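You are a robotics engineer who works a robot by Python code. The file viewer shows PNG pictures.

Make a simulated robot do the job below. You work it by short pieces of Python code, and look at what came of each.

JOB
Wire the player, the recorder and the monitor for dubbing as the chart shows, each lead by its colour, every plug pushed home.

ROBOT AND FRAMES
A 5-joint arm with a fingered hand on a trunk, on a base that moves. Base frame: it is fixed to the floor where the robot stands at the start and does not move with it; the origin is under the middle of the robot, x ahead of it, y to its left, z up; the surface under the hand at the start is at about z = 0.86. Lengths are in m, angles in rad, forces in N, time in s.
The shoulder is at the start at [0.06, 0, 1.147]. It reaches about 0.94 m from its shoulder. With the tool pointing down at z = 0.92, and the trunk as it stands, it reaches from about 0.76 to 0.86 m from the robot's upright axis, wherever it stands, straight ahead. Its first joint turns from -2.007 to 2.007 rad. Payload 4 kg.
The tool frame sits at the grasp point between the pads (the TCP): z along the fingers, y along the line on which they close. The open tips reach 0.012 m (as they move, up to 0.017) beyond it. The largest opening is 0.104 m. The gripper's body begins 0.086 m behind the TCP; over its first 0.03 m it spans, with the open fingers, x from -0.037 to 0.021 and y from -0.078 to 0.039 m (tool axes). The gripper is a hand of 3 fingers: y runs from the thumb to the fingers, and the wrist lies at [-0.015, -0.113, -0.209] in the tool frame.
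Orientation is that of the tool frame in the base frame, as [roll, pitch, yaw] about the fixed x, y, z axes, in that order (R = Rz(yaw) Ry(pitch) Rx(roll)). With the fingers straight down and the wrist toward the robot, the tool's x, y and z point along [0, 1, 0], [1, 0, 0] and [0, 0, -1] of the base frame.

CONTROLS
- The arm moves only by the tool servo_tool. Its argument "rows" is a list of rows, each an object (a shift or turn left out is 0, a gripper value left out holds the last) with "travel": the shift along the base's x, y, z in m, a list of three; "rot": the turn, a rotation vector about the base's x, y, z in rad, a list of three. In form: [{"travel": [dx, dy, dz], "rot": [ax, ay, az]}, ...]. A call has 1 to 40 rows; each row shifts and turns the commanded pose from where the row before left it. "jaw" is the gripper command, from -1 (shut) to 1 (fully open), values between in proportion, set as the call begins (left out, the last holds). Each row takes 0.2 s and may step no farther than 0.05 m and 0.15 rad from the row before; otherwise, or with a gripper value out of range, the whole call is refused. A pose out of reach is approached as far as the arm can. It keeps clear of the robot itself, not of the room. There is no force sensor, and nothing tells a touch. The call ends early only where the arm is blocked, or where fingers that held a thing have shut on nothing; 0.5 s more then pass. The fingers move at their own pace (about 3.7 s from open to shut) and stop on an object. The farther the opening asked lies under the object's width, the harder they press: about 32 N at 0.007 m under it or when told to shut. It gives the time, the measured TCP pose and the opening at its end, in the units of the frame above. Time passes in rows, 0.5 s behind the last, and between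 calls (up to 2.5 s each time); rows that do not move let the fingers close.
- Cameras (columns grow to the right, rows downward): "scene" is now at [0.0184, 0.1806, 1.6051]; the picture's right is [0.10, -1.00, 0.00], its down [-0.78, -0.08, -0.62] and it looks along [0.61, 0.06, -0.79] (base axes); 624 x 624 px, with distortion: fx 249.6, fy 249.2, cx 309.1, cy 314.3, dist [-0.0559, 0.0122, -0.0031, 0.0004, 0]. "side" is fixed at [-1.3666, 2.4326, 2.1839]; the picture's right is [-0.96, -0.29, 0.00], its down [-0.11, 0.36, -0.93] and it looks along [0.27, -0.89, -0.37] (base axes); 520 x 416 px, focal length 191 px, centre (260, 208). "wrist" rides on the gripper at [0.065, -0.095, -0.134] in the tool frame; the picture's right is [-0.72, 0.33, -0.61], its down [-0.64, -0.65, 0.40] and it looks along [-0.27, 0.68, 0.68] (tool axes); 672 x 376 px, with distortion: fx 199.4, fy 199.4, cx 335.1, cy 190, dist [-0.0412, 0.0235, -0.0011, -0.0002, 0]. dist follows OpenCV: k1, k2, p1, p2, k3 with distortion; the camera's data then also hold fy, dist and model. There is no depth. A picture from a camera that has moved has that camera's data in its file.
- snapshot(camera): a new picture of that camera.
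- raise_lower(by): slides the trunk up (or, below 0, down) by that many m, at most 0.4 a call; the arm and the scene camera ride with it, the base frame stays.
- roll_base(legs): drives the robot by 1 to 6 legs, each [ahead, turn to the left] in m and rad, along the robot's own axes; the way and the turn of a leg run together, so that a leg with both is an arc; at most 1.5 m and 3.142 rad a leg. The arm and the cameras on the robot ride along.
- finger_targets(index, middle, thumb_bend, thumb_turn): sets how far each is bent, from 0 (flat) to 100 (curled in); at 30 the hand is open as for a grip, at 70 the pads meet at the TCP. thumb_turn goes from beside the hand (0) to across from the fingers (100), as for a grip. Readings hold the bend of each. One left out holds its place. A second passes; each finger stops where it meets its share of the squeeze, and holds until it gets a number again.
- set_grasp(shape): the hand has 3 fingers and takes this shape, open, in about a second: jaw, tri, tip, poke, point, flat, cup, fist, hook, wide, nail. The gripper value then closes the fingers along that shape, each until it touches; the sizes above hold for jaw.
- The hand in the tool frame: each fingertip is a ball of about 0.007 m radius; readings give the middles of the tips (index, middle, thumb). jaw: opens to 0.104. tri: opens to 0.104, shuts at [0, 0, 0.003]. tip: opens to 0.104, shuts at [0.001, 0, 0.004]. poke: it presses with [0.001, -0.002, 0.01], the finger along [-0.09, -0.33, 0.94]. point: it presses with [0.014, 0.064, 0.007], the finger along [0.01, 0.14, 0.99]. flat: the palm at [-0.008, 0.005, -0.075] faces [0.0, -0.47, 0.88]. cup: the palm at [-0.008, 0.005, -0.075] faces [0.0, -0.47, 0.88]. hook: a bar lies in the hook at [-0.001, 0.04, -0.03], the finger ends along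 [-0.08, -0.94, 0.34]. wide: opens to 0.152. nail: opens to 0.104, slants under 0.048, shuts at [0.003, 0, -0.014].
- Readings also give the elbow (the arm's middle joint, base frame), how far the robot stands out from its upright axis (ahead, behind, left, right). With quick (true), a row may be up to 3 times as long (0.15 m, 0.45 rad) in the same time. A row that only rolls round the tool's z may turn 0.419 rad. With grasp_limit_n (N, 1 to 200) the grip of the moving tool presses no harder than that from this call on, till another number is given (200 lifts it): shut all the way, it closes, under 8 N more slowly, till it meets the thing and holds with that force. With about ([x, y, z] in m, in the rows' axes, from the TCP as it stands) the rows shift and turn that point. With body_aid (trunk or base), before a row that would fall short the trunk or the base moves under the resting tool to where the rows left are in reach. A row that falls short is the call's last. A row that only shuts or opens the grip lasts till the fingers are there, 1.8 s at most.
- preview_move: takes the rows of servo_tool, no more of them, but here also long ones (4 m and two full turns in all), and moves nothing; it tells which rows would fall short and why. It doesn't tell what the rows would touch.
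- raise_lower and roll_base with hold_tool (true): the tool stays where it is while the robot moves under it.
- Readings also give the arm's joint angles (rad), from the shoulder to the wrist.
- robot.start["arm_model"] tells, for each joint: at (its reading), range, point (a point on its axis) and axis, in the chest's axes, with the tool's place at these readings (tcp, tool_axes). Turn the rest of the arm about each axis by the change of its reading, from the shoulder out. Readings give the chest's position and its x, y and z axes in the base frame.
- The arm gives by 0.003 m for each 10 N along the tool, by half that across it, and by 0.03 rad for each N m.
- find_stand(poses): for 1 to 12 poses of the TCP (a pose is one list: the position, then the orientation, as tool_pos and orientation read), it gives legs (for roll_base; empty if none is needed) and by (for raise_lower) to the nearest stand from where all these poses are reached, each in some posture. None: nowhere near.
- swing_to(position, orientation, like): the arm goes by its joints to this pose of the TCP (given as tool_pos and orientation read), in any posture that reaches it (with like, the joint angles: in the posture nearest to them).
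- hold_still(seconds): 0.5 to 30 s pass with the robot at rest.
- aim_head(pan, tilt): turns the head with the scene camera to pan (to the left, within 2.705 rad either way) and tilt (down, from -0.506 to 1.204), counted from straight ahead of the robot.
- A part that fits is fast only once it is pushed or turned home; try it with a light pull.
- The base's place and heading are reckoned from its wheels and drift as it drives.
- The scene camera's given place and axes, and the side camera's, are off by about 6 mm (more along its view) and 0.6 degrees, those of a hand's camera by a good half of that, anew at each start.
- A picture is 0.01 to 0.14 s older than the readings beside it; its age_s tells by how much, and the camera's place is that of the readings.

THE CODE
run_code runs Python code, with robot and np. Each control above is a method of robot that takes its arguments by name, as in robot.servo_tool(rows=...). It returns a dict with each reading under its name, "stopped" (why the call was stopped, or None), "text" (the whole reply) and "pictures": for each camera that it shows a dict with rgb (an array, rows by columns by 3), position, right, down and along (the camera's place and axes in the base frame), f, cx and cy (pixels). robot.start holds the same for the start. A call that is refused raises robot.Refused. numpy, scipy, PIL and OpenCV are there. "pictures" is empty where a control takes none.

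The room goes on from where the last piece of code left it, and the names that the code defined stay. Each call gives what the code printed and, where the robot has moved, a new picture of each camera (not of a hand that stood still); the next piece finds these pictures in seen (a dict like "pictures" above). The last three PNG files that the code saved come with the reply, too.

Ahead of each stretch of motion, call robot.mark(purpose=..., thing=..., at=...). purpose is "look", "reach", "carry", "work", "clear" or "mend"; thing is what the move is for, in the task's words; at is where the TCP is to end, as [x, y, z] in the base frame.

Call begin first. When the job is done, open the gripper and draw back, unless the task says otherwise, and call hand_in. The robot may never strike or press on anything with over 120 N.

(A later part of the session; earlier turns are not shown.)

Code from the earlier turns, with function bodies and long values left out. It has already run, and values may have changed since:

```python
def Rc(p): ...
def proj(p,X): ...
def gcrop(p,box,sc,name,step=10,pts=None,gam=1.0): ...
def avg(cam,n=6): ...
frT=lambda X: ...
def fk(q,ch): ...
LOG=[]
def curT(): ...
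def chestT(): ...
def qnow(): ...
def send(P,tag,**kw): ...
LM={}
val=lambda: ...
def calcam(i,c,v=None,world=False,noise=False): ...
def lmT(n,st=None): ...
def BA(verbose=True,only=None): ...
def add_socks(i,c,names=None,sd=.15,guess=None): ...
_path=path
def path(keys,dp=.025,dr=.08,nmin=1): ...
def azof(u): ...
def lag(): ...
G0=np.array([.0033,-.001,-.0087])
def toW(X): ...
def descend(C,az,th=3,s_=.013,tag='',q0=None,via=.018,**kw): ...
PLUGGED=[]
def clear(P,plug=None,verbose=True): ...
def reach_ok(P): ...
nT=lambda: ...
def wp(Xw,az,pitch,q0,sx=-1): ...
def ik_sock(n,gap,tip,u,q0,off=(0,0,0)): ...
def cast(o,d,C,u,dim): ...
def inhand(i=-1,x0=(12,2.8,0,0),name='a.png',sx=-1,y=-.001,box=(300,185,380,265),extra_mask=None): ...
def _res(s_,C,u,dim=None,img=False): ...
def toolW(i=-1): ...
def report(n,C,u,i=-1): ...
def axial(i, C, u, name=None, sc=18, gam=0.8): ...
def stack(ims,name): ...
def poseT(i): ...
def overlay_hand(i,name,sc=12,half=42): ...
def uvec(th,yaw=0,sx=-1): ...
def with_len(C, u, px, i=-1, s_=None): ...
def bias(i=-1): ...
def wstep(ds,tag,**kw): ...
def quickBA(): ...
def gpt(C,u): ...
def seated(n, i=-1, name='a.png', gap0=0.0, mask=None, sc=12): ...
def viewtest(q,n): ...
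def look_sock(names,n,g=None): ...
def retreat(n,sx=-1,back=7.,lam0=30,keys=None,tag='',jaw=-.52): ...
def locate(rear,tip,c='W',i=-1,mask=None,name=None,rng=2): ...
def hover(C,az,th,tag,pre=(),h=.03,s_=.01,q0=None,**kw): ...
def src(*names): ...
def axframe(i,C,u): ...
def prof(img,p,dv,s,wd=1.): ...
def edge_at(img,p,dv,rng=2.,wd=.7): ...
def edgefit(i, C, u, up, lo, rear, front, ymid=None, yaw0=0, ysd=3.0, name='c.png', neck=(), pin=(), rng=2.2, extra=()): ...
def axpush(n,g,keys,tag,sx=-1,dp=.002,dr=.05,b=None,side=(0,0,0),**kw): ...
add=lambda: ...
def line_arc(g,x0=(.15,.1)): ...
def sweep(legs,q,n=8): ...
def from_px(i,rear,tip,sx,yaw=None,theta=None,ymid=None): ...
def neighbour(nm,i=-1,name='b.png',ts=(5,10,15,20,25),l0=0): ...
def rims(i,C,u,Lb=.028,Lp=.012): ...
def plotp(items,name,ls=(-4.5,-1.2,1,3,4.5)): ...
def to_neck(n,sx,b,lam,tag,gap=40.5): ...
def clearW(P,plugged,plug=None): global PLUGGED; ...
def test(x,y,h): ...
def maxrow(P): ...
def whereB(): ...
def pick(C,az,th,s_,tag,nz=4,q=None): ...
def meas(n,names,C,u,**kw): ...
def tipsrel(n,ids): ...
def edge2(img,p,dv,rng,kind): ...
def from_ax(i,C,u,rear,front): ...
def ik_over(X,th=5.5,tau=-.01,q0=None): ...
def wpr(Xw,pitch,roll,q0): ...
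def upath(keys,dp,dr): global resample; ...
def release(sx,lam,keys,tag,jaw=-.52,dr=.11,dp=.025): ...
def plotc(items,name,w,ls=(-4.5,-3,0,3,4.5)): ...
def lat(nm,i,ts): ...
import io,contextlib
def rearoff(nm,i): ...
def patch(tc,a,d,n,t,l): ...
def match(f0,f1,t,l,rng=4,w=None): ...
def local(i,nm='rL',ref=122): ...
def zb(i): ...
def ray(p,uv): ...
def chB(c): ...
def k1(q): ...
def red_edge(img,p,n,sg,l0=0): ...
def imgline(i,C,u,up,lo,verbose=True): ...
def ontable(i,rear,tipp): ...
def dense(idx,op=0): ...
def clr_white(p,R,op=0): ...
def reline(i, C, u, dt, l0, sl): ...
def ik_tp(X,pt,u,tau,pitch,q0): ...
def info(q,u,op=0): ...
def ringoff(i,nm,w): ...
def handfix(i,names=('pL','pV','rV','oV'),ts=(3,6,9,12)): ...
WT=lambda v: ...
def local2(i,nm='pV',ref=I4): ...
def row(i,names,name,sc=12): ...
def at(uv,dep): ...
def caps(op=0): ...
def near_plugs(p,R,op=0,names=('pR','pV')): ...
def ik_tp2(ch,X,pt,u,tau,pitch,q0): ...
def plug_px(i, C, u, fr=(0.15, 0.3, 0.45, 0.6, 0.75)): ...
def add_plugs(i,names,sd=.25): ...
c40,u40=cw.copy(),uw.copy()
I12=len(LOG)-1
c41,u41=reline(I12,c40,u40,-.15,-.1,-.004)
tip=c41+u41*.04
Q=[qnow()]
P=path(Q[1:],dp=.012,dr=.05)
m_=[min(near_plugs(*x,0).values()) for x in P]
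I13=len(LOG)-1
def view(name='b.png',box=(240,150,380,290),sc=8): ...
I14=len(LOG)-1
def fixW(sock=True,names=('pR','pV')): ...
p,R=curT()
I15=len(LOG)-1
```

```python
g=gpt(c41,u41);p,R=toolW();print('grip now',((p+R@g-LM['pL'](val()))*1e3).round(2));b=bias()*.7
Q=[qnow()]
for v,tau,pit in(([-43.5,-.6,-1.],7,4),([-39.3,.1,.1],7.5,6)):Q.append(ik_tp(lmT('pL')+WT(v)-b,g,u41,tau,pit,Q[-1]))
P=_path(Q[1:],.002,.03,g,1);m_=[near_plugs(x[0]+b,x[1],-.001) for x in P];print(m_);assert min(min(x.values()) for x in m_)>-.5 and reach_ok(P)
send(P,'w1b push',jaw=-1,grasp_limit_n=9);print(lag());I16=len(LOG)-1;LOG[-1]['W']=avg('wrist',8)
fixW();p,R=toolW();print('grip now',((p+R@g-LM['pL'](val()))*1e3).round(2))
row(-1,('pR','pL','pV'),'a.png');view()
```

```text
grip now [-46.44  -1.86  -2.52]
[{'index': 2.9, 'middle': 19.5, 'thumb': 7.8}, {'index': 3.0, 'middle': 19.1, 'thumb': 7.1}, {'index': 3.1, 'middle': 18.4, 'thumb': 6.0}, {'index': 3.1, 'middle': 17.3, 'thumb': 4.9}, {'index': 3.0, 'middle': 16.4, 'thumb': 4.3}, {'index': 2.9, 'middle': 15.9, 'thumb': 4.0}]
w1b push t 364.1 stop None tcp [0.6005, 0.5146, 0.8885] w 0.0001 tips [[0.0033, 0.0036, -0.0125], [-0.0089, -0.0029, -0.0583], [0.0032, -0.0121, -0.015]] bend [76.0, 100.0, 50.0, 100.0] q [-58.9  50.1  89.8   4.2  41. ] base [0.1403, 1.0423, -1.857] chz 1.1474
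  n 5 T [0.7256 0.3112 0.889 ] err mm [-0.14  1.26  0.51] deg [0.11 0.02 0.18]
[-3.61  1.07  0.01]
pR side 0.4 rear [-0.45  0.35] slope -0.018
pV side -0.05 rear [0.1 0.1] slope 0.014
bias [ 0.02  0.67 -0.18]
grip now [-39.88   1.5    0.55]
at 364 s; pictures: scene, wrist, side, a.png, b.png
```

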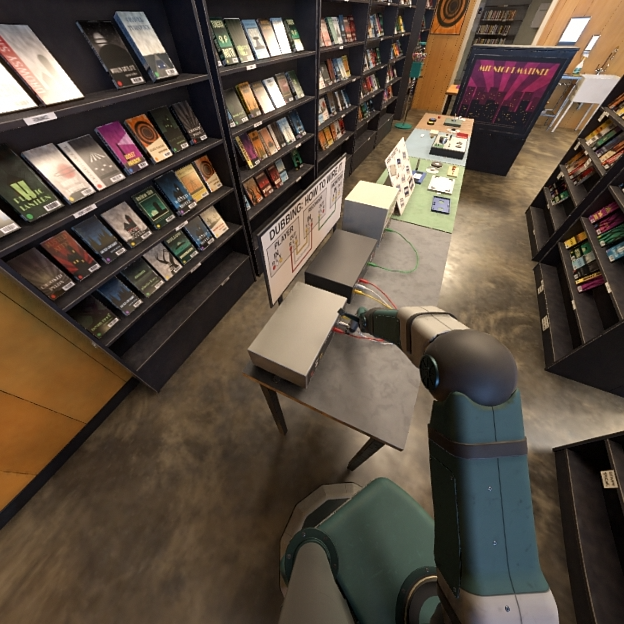

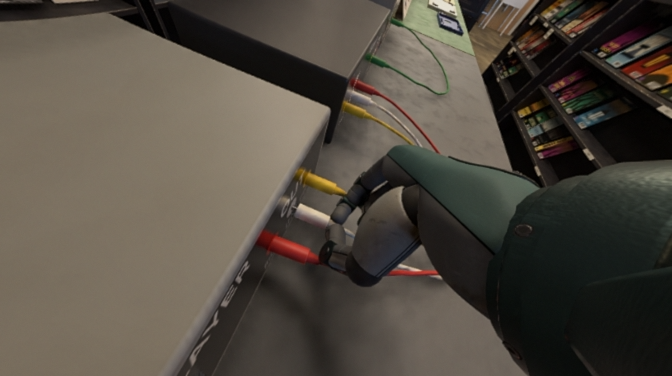

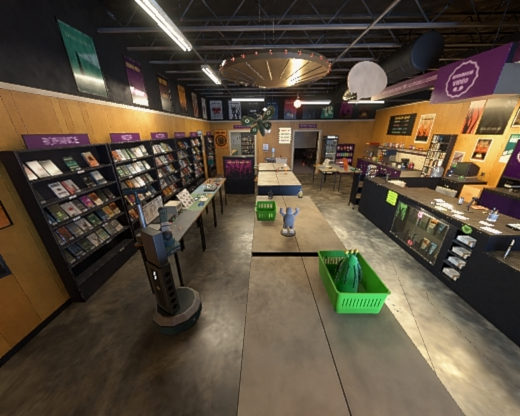

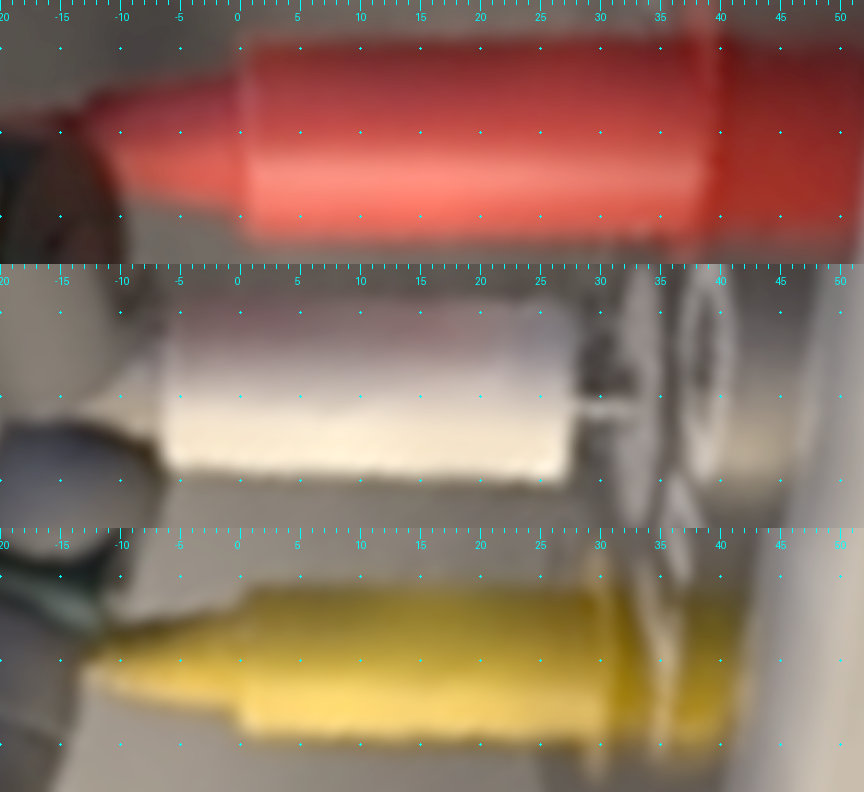

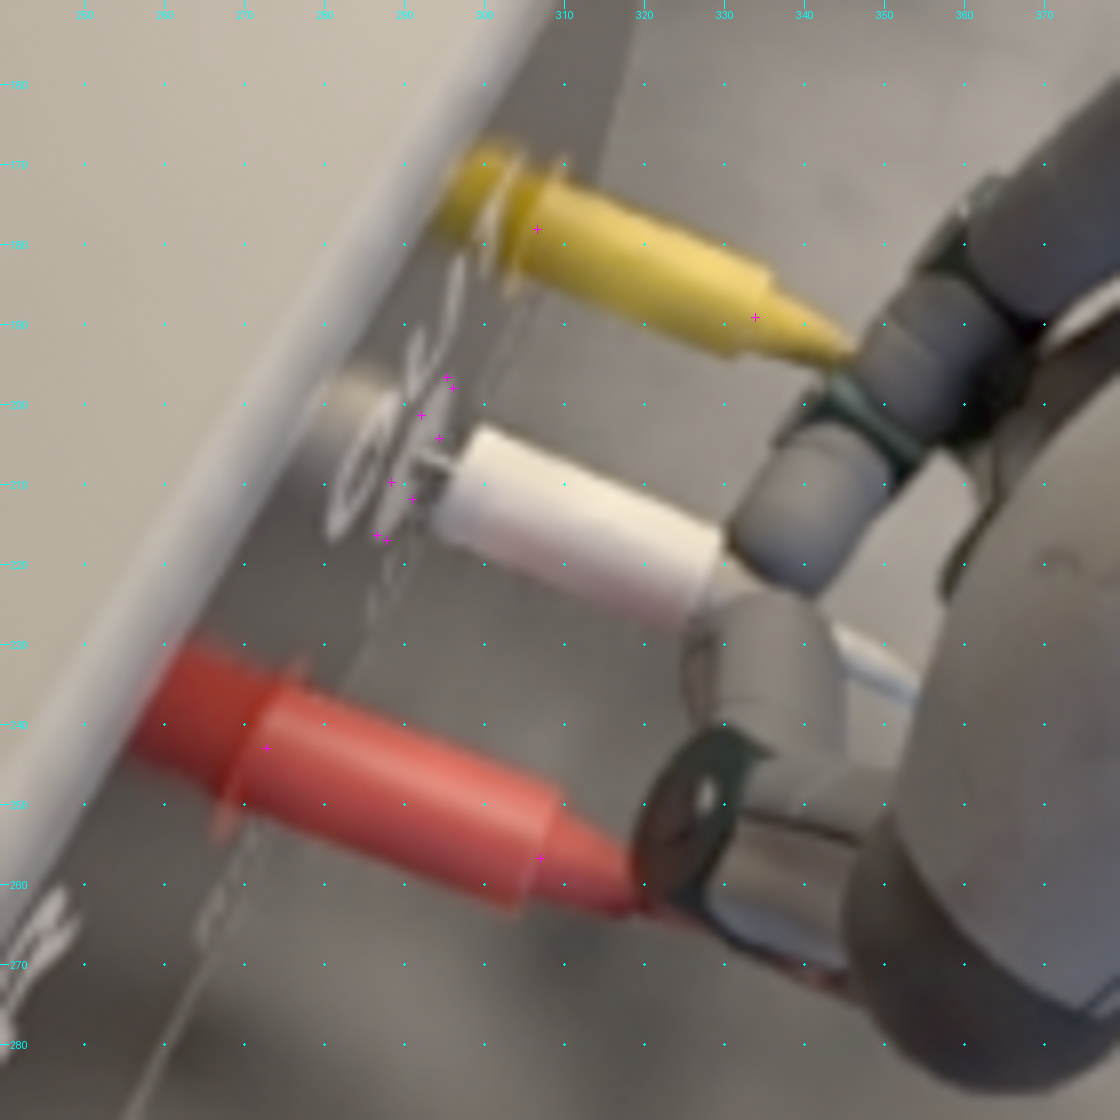

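```python
wstep([[1.5,-.8,-.1],[2.,-.4,0],[2.,0,0],[2.,0,0],[2.,0,0]],'w1b press');print(lag());LOG[-1]['W']=avg('wrist',8)
fixW();p,R=toolW();print('grip now',((p+R@g-LM['pL'](val()))*1e3).round(2));print(near_plugs(curT()[0]+bias(),curT()[1],0))
row(-1,('pR','pL','pV'),'a.png');view()
```

```text
w1b press t 365.3 stop None tcp [0.6068, 0.5142, 0.8889] w 0.0001 tips [[0.0033, 0.0036, -0.0125], [-0.0089, -0.0029, -0.0583], [0.0009, -0.0119, -0.0148]] bend [76.0, 100.0, 50.0, 100.0] q [-59.3  50.7  88.6   4.8  41.5] base [0.1403, 1.0424, -1.857] chz 1.146
  T [0.7317 0.3096 0.8884] moved mm [ 6.08 -1.62 -0.6 ] deg [ 0.01 -0.29  0.01]
[-7.43  1.16 -0.85]
pR side 0.25 rear [ 1.  -1.2] slope -0.004
pV side 0.07 rear [-1.8   1.05] slope 0.001
bias [ 0.8   0.52 -0.23]
grip now [-32.98   0.12  -0.12]
{'index': 1.2, 'middle': 10.1, 'thumb': 1.3}
at 365 s; pictures: scene, wrist, side, a.png, b.png
```

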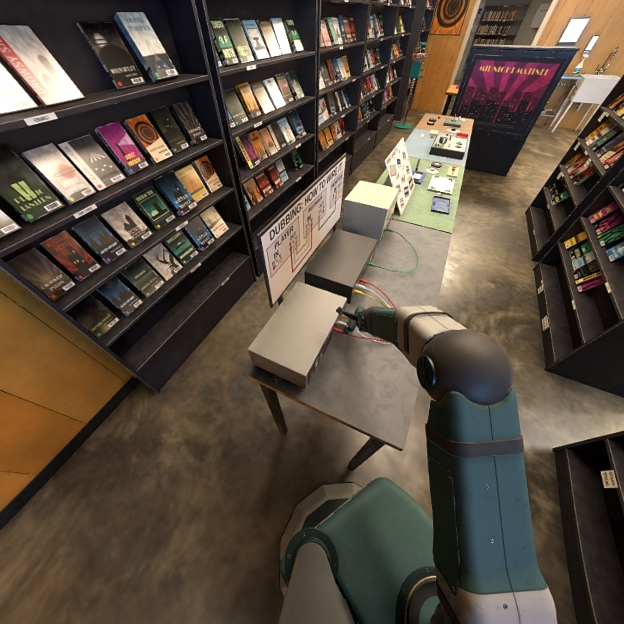

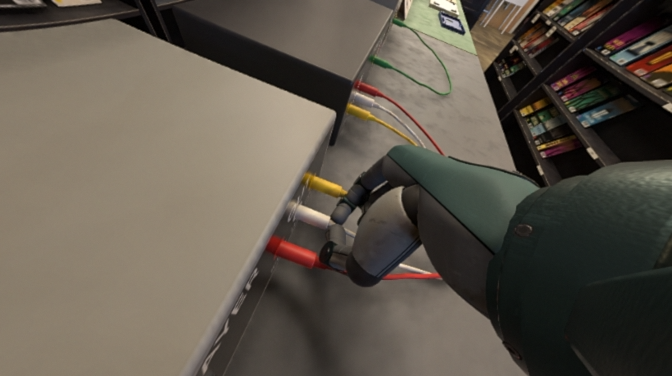

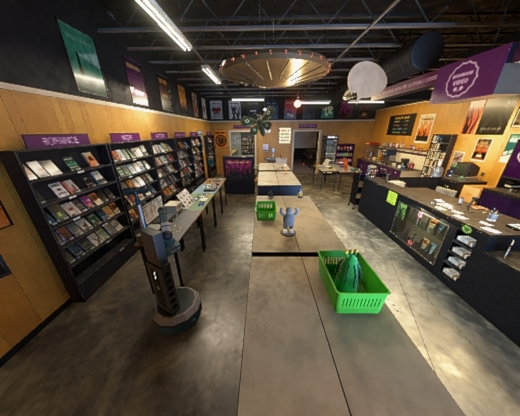

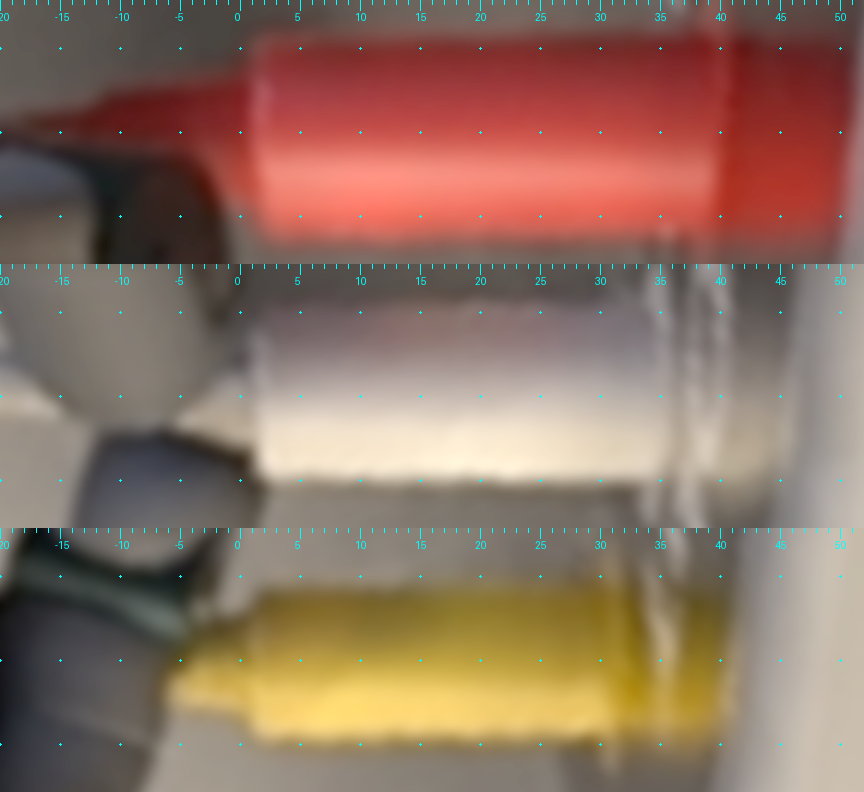

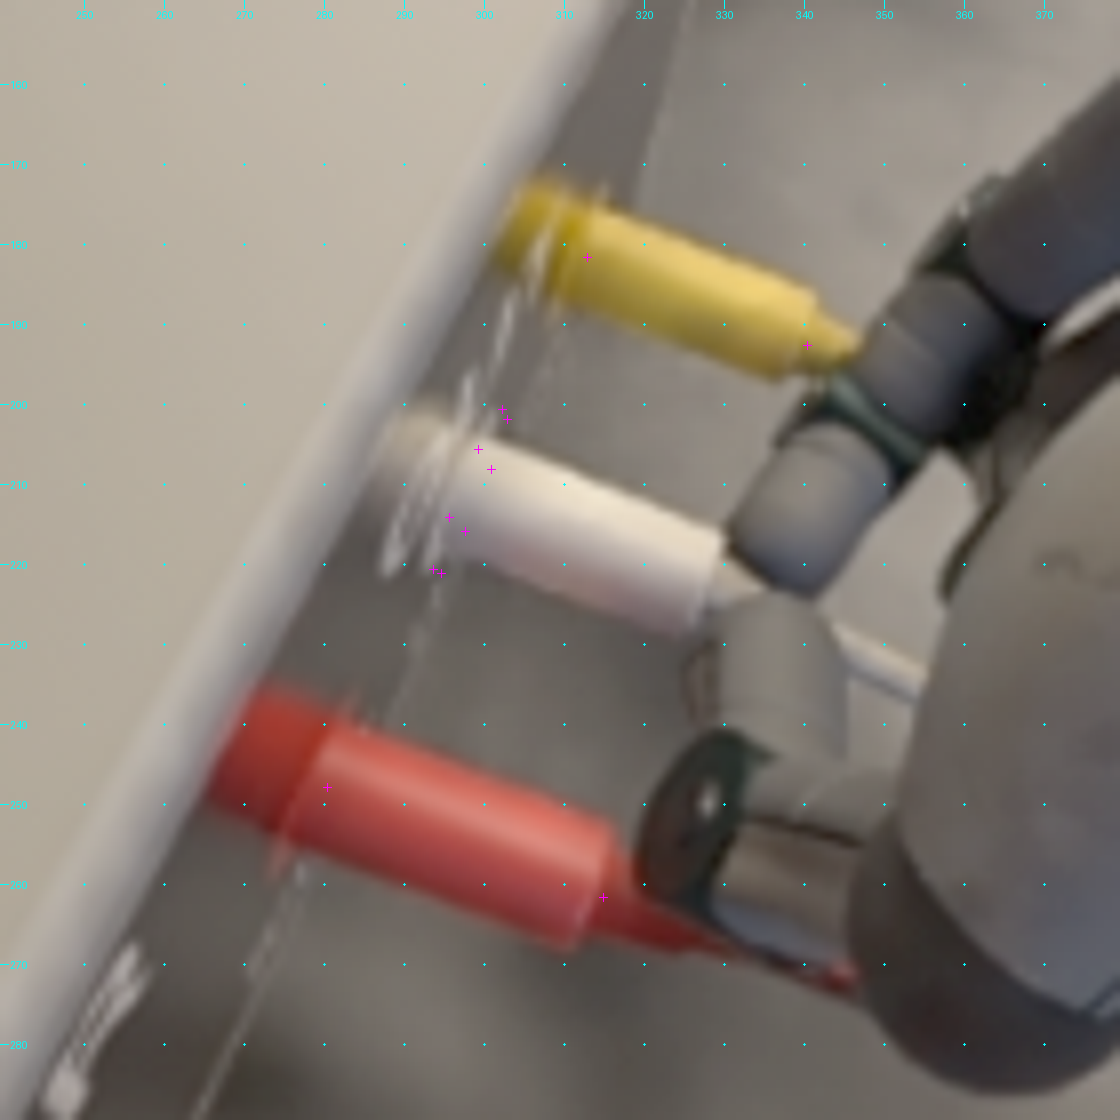

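```python
wstep([[1.6,0,.2],[1.4,0,0]],'w1b firm');print(lag());Ia=len(LOG)-1
p,R=curT();robot.mark(purpose='clear',thing='white plug in the player OUT L socket: light pull, then let go behind the neighbours',at=frT(p-nT()*.018).tolist())
wstep([[-5,0,0],[-5,0,0],[-3,0,.3],[-4,0,.4],[-5,0,.4],[-5,0,.4]],'w1b slide',jaw=-1,grasp_limit_n=2);print(lag());LOG[-1]['W']=avg('wrist',8)
fixW();p,R=toolW();print('grip now',((p+R@g-LM['pL'](val()))*1e3).round(2));print(near_plugs(curT()[0]+bias(),curT()[1],.013))
row(Ia,('pR','pL','pV'),'c.png');row(-1,('pR','pL','pV'),'a.png');view()
```

```text
w1b firm t 366.1 stop None tcp [0.607, 0.5141, 0.8888] w 0.0001 tips [[0.0033, 0.0036, -0.0125], [-0.0089, -0.0029, -0.0583], [0.0009, -0.0119, -0.0148]] bend [76.0, 100.0, 50.0, 100.0] q [-59.4  50.8  88.4   4.9  41.8] base [0.1403, 1.0423, -1.859] chz 1.1467
  T [0.732  0.3109 0.8892] moved mm [0.35 1.35 0.74] deg [ 0.17 -0.19 -0.12]
[-10.2    2.71  -0.32]
w1b slide t 367.8 stop None tcp [0.5908, 0.5091, 0.8913] w 0.0001 tips [[0.0041, 0.0033, -0.0146], [-0.0092, -0.0043, -0.0528], [0.0034, -0.0112, -0.0145]] bend [77.0, 96.0, 50.0, 100.0] q [-58.   49.4  90.9   3.6  40.2] base [0.1403, 1.0424, -1.857] chz 1.1472
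  T [0.7153 0.3105 0.8905] moved mm [-16.67  -0.44   1.3 ] deg [-0.68  0.83 -0.1 ]
[0.52 0.45 0.13]
pR side 0.1 rear [0.1  0.55] slope -0.019
pV side 0.1 rear [-0.3 -0.4] slope -0.001
bias [-0.14  0.29 -0.13]
grip now [-50.13  -0.08   2.03]
{'index': 8.3, 'middle': 26.4, 'thumb': 10.5}
at 368 s; pictures: scene, wrist, side, c.png, a.png, b.png
```

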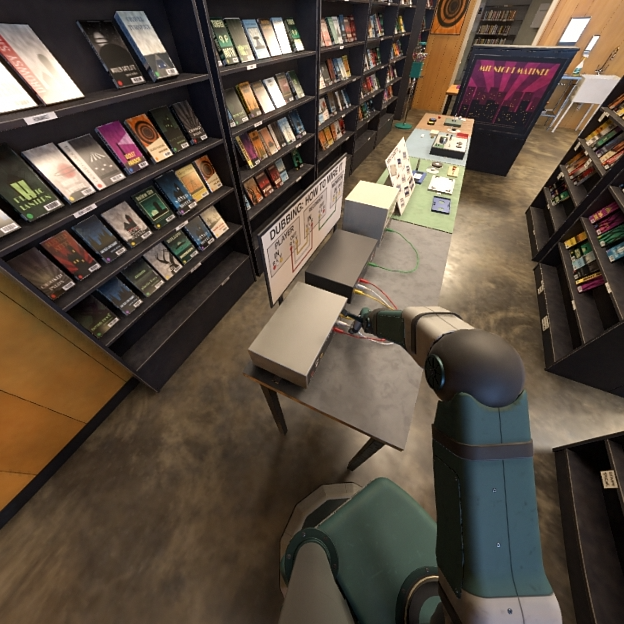

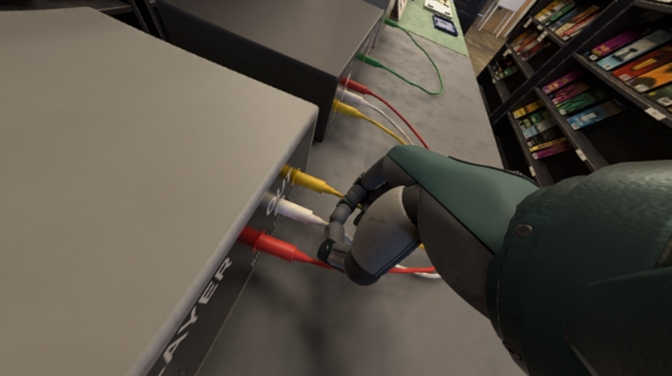

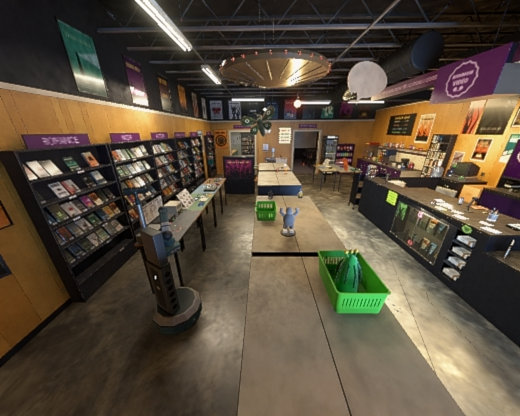

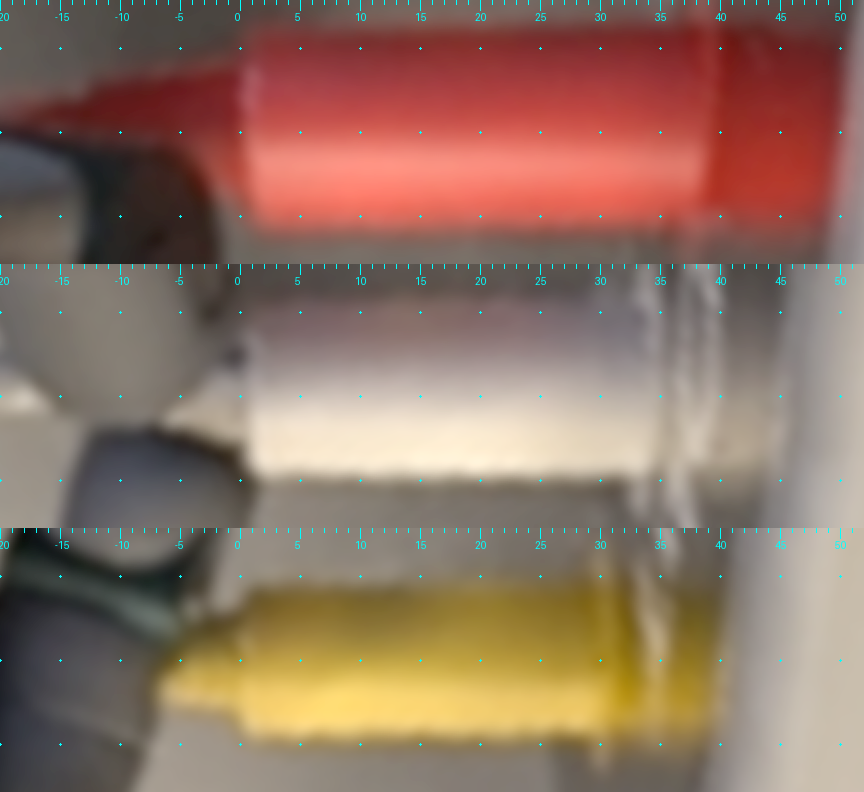

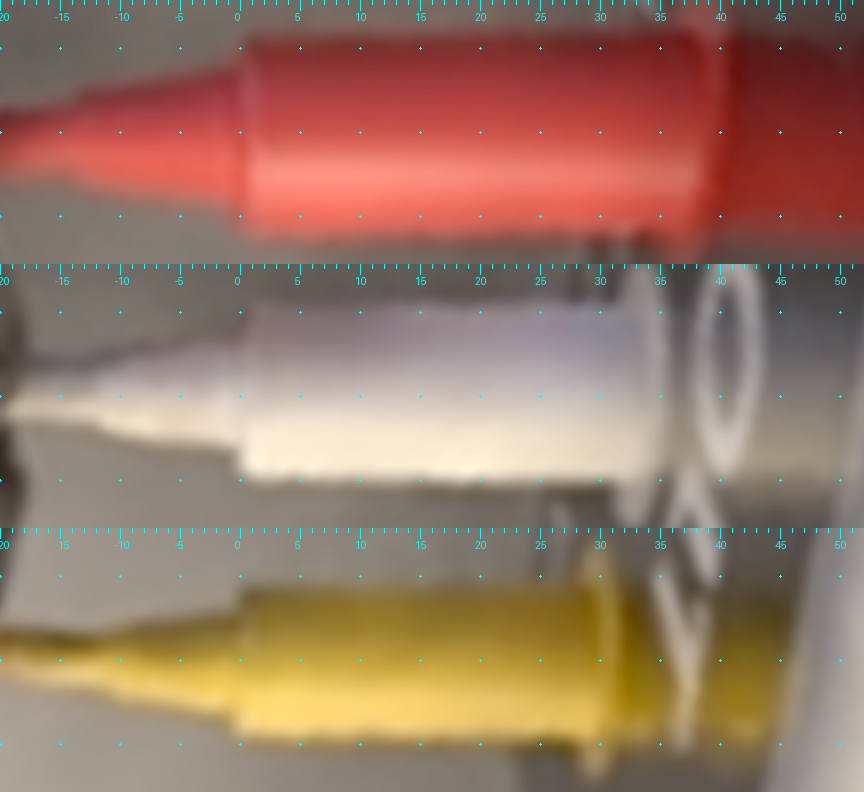

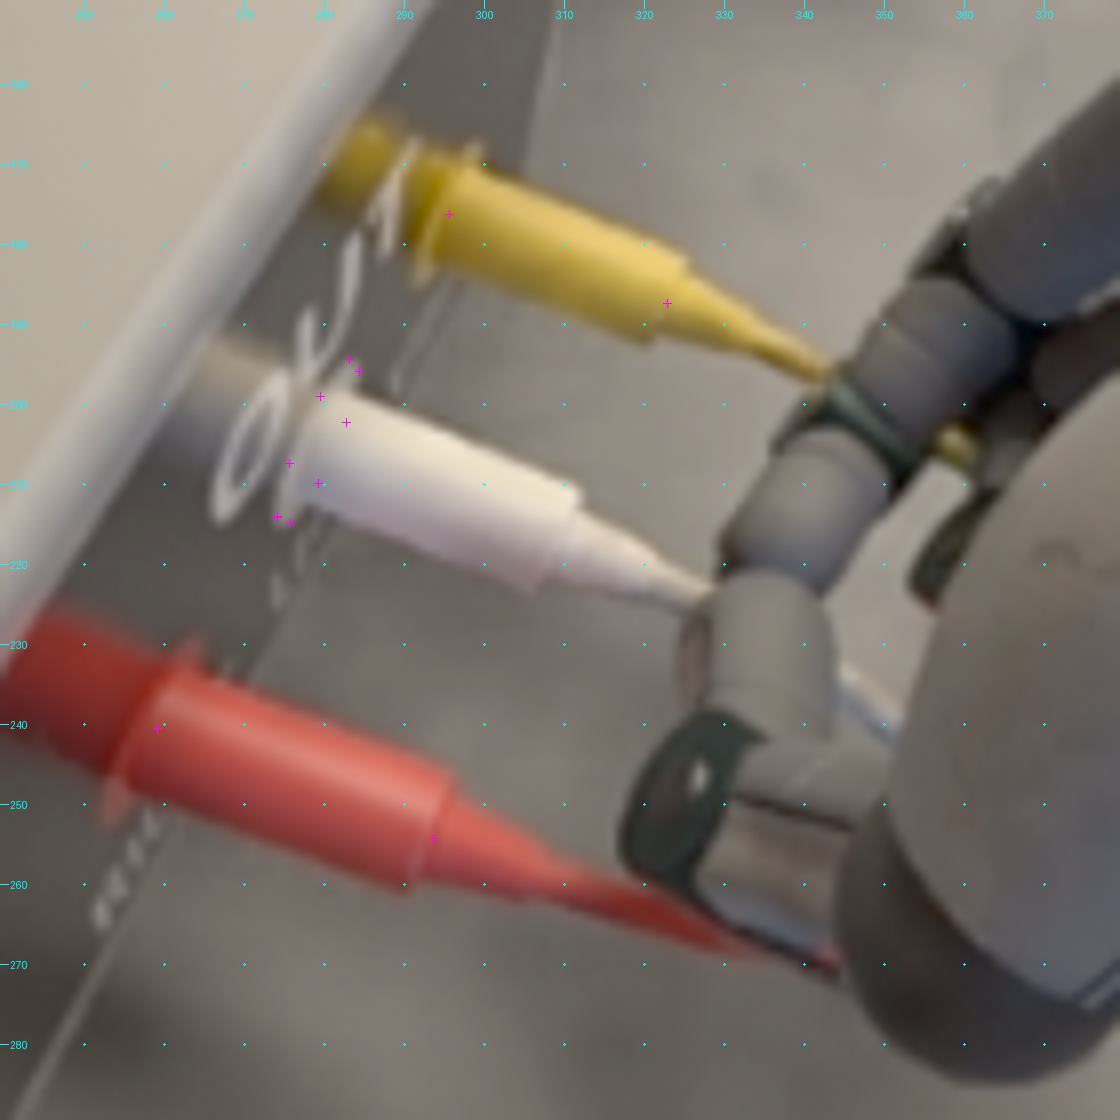

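```python
PLUGGED.append('pL')
wstep([[0,0,0]]*3+[[-.5,0,3],[-1.5,0,7],[-2.5,0,10],[-3,0,10]],'w1b off',jaw=-.72,grasp_limit_n=10);LOG[-1]['W']=avg('wrist',8)
fixW();row(-1,('pR','pL','pV'),'a.png');view(box=(220,130,470,340),sc=5)
```

```text
w1b off t 370.0 stop None tcp [0.5832, 0.5079, 0.9202] w 0.0156 tips [[0.0032, 0.0149, -0.0139], [-0.0091, -0.0041, -0.0467], [0.0034, -0.0153, -0.0146]] bend [73.0, 93.0, 50.0, 100.0] q [-57.4  45.3  92.5   6.   39.8] base [0.1403, 1.0424, -1.857] chz 1.1472
  T [0.7077 0.3122 0.9209] moved mm [-7.65  1.65 30.37] deg [-0.06  0.3  -0.19]
pR side -0.1 rear [0.6 0.4] slope -0.014
pV side -0.05 rear [-0.35 -0.2 ] slope -0.027
bias [-0.32 -0.18  0.06]
at 370 s; pictures: scene, wrist, side, a.png, b.png
```

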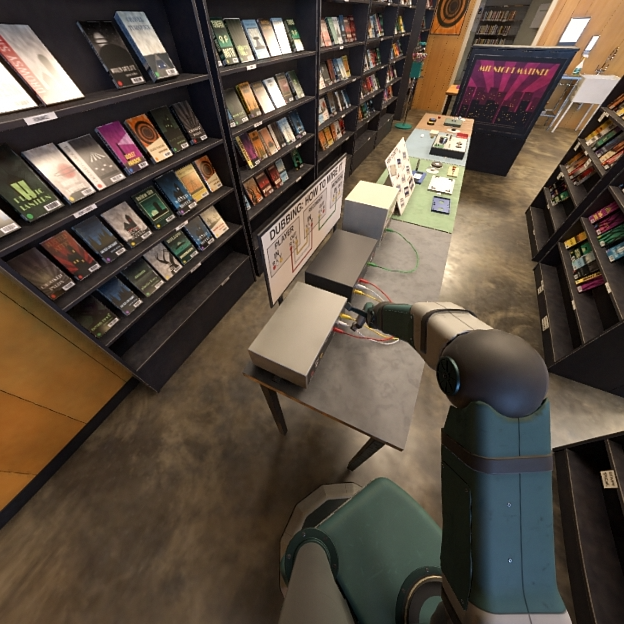

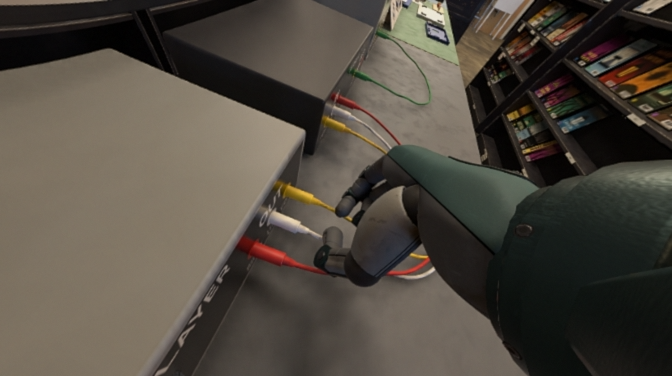

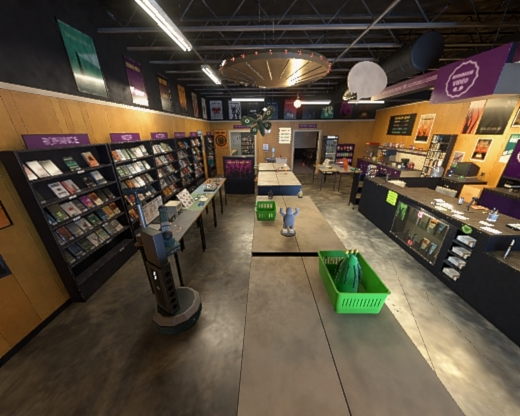

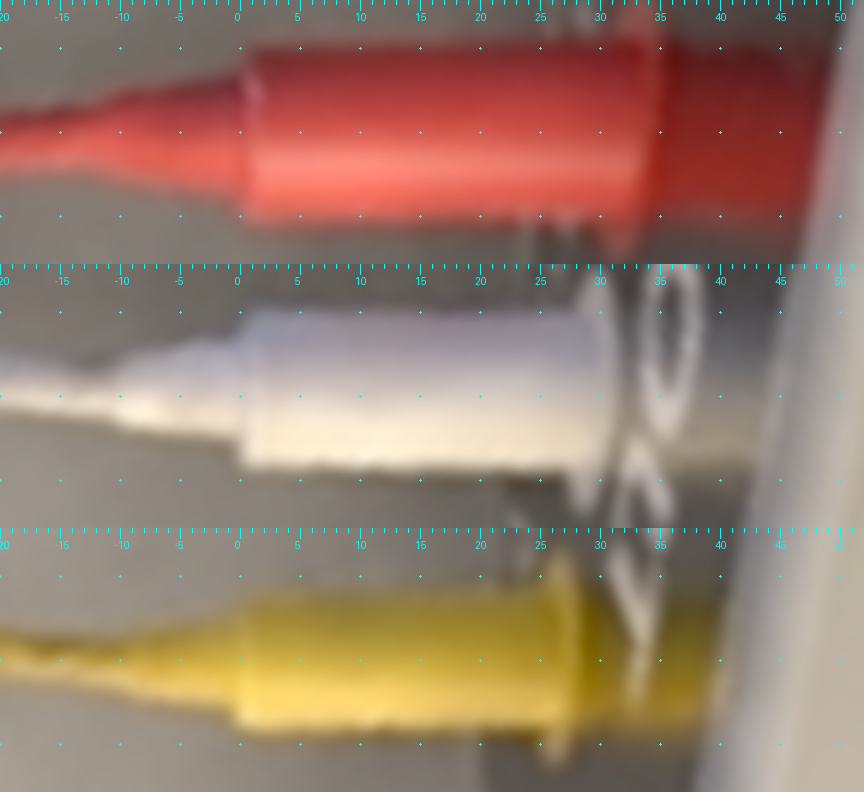

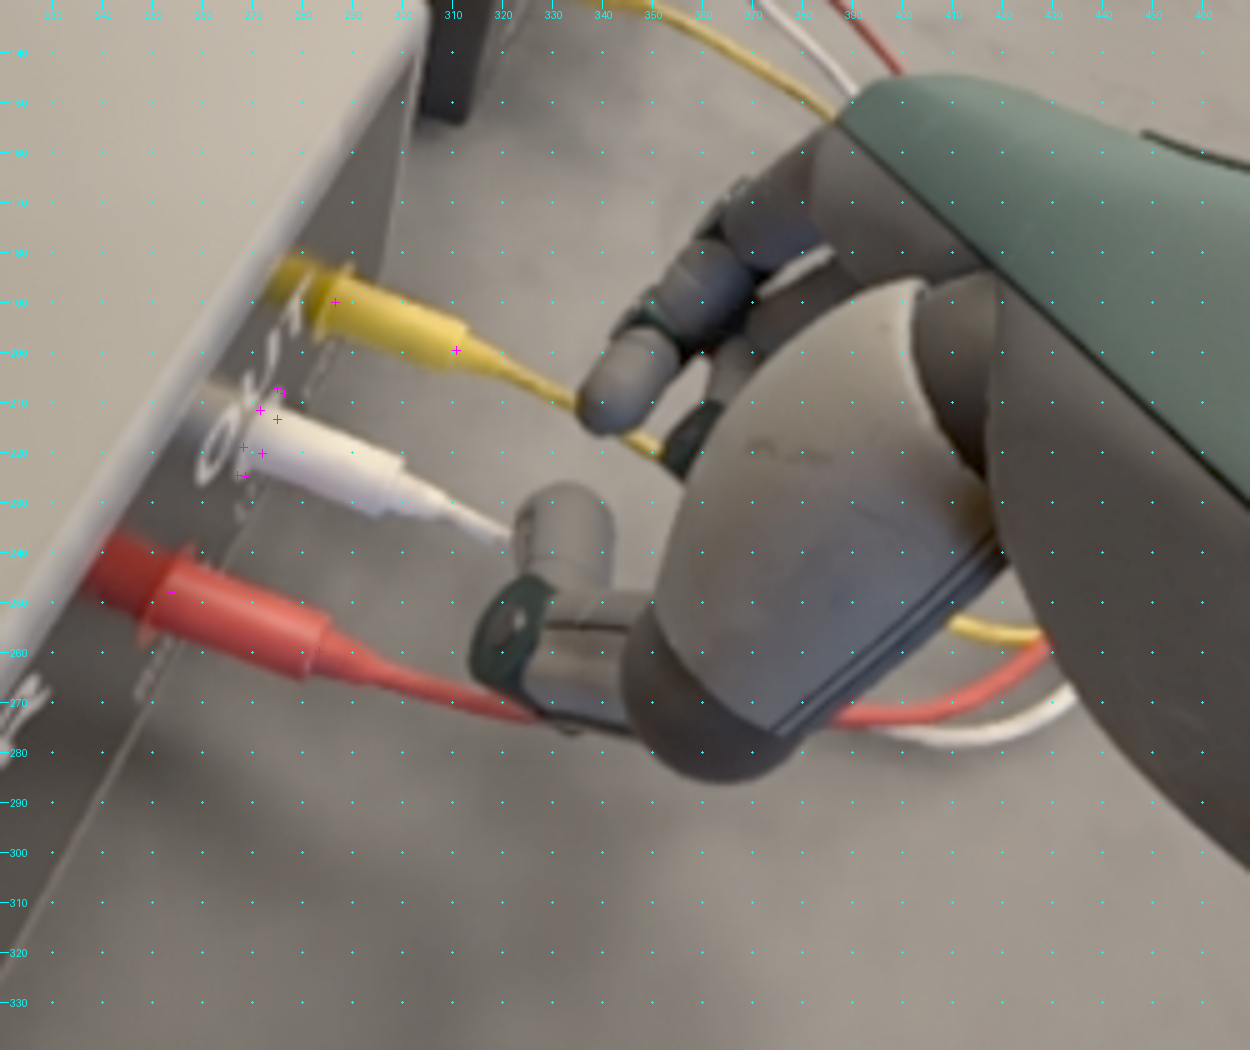

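```python
qa=ik_tp(lmT([.738,.355,.985]),G0,u41,5,3,qnow());qb=ik_tp(lmT([.70,.33,1.025]),G0,u41,2,-2,qa)
robot.mark(purpose='clear',thing='hand clear of the plugs',at=frT(fk(qb,chestT())[0]).tolist())
P=upath([qa],.02,.08);assert clear(P)>.015 and reach_ok(P);send(P,'up')
P=path([qb],.016,.06);assert clear(P)>.04 and reach_ok(P);send(P,'end',jaw=1,grasp_limit_n=20,extra=[dict(travel=[0,0,0])])
LOG[-1]['W']=avg('wrist',14);LOG[-1]['S']=avg('scene',8)
fixW(names=('pR','pV','rV'));row(-1,('pR','pL','pV','rV','rL','rR','oV','mB'),'a.png',sc=8)
gcrop(LOG[-1]['W'],(170,60,440,330),4,'b.png',20,gam=.7);gcrop(LOG[-1]['S'],(240,140,440,400),4,'c.png',20,gam=.85)
```

```text
clear {'player': (50, 0, 8), 'pV': (35, 0, 0), 'pR': (37, 0, 7), 'pL': (30, 0, 0)}
up t 371.1 stop None tcp [0.5665, 0.4928, 0.9767] w 0.0153 tips [[0.0032, 0.0149, -0.0139], [-0.0091, -0.0041, -0.0467], [0.0034, -0.0153, -0.0146]] bend [73.0, 93.0, 50.0, 100.0] q [-55.6  39.4  92.4  11.4  34.8] base [0.1403, 1.0424, -1.857] chz 1.1472
  n 3 T [0.6877 0.3014 0.9757] err mm [-0.15 -0.93  0.09] deg [ 0.03  0.05 -0.08]
clear {}
end t 372.5 stop None tcp [0.5366, 0.4605, 1.0151] w 0.0977 tips [[0.0007, 0.0578, 0.003], [-0.0091, -0.0041, -0.0467], [0.0004, -0.0591, 0.001]] bend [30.0, 93.0, 34.0, 98.0] q [-52.1  36.6  89.4  16.6  25.2] base [0.1403, 1.0424, -1.857] chz 1.1472
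  n 6 T [0.648  0.2791 1.0159] err mm [0.08 0.24 0.48] deg [0.05 0.19 0.25]
pR side 0.2 rear [0.25 0.35] slope -0.013
pV side 0.15 rear [-0.85  0.2 ] slope -0.041
rV side -0.15 rear [ 0.55 -0.  ] slope 0.005
bias [-0.28  0.33 -0.07]
at 375 s; pictures: scene, wrist, side, a.png, b.png, c.png
```

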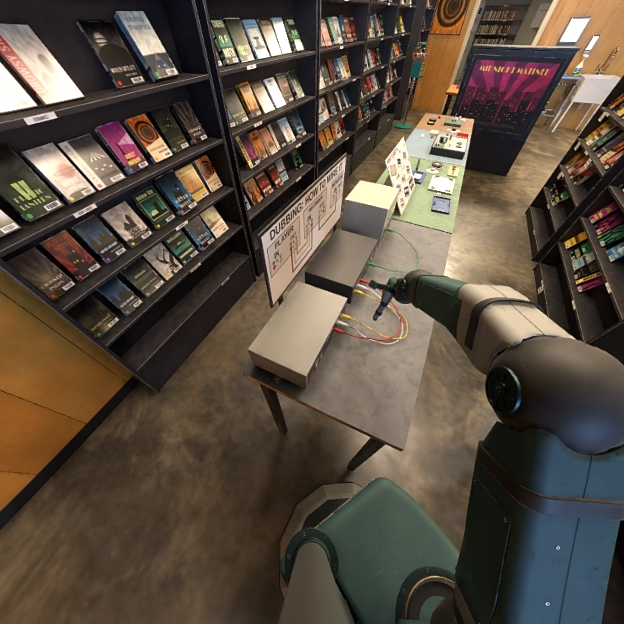

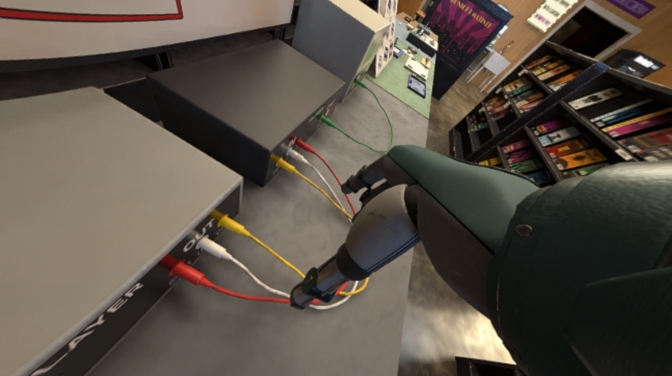

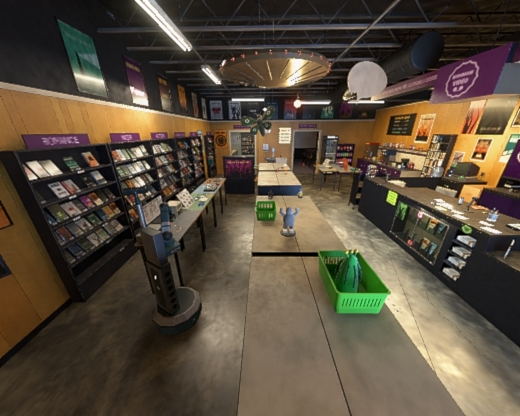

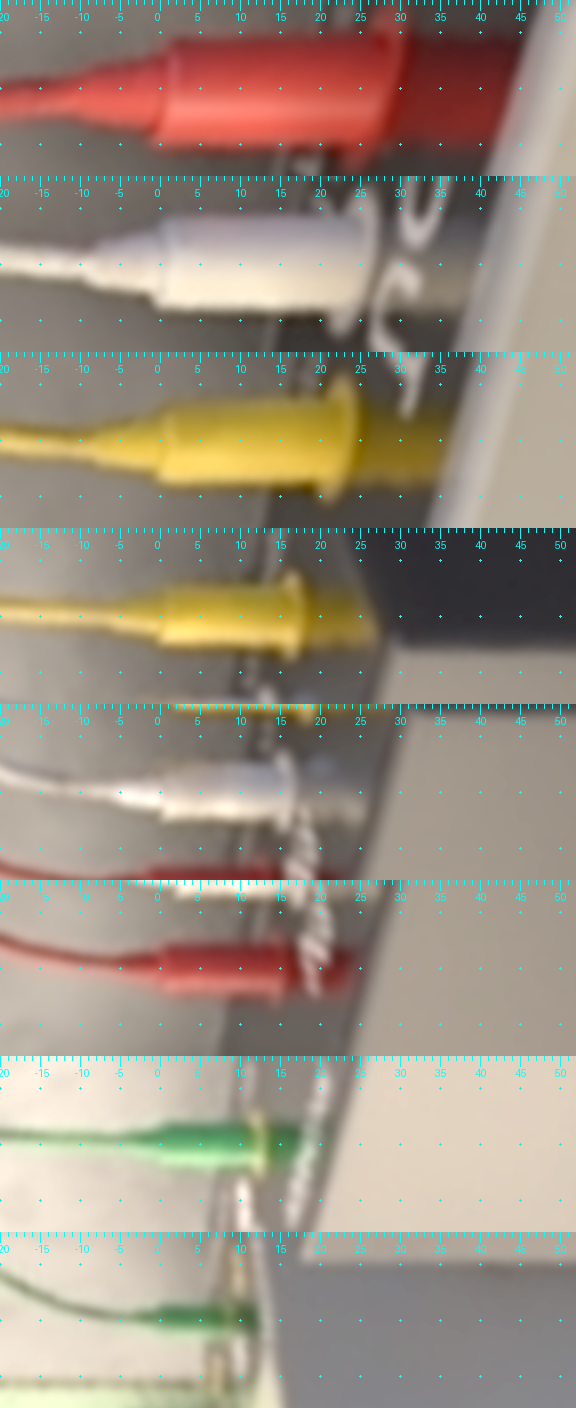

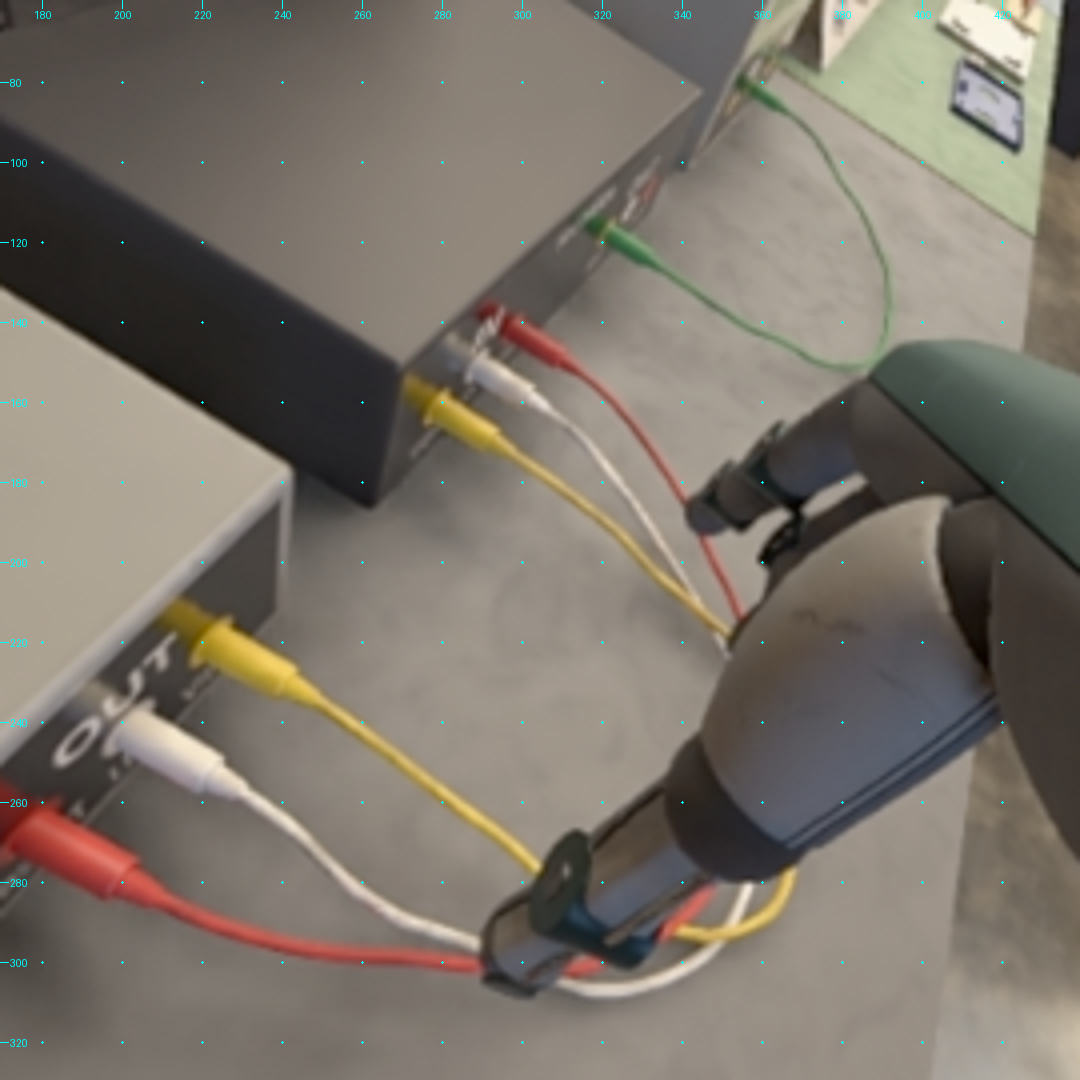

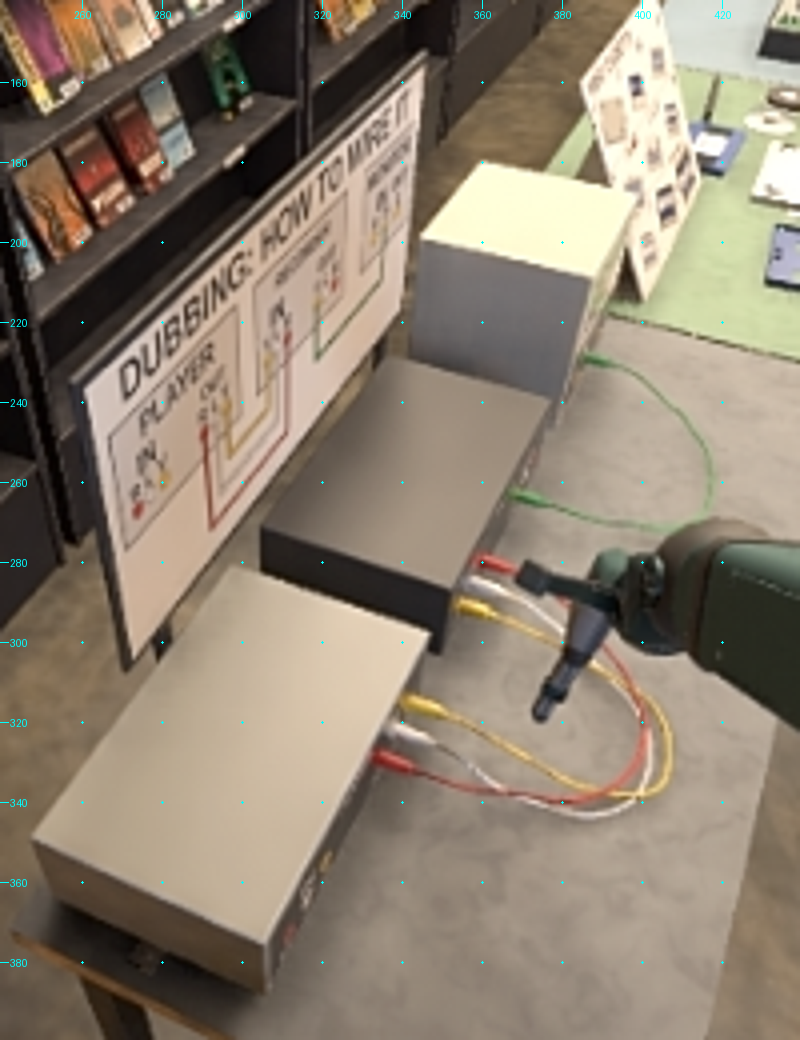

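Request:
hand_in()

```text
Handed in.
```

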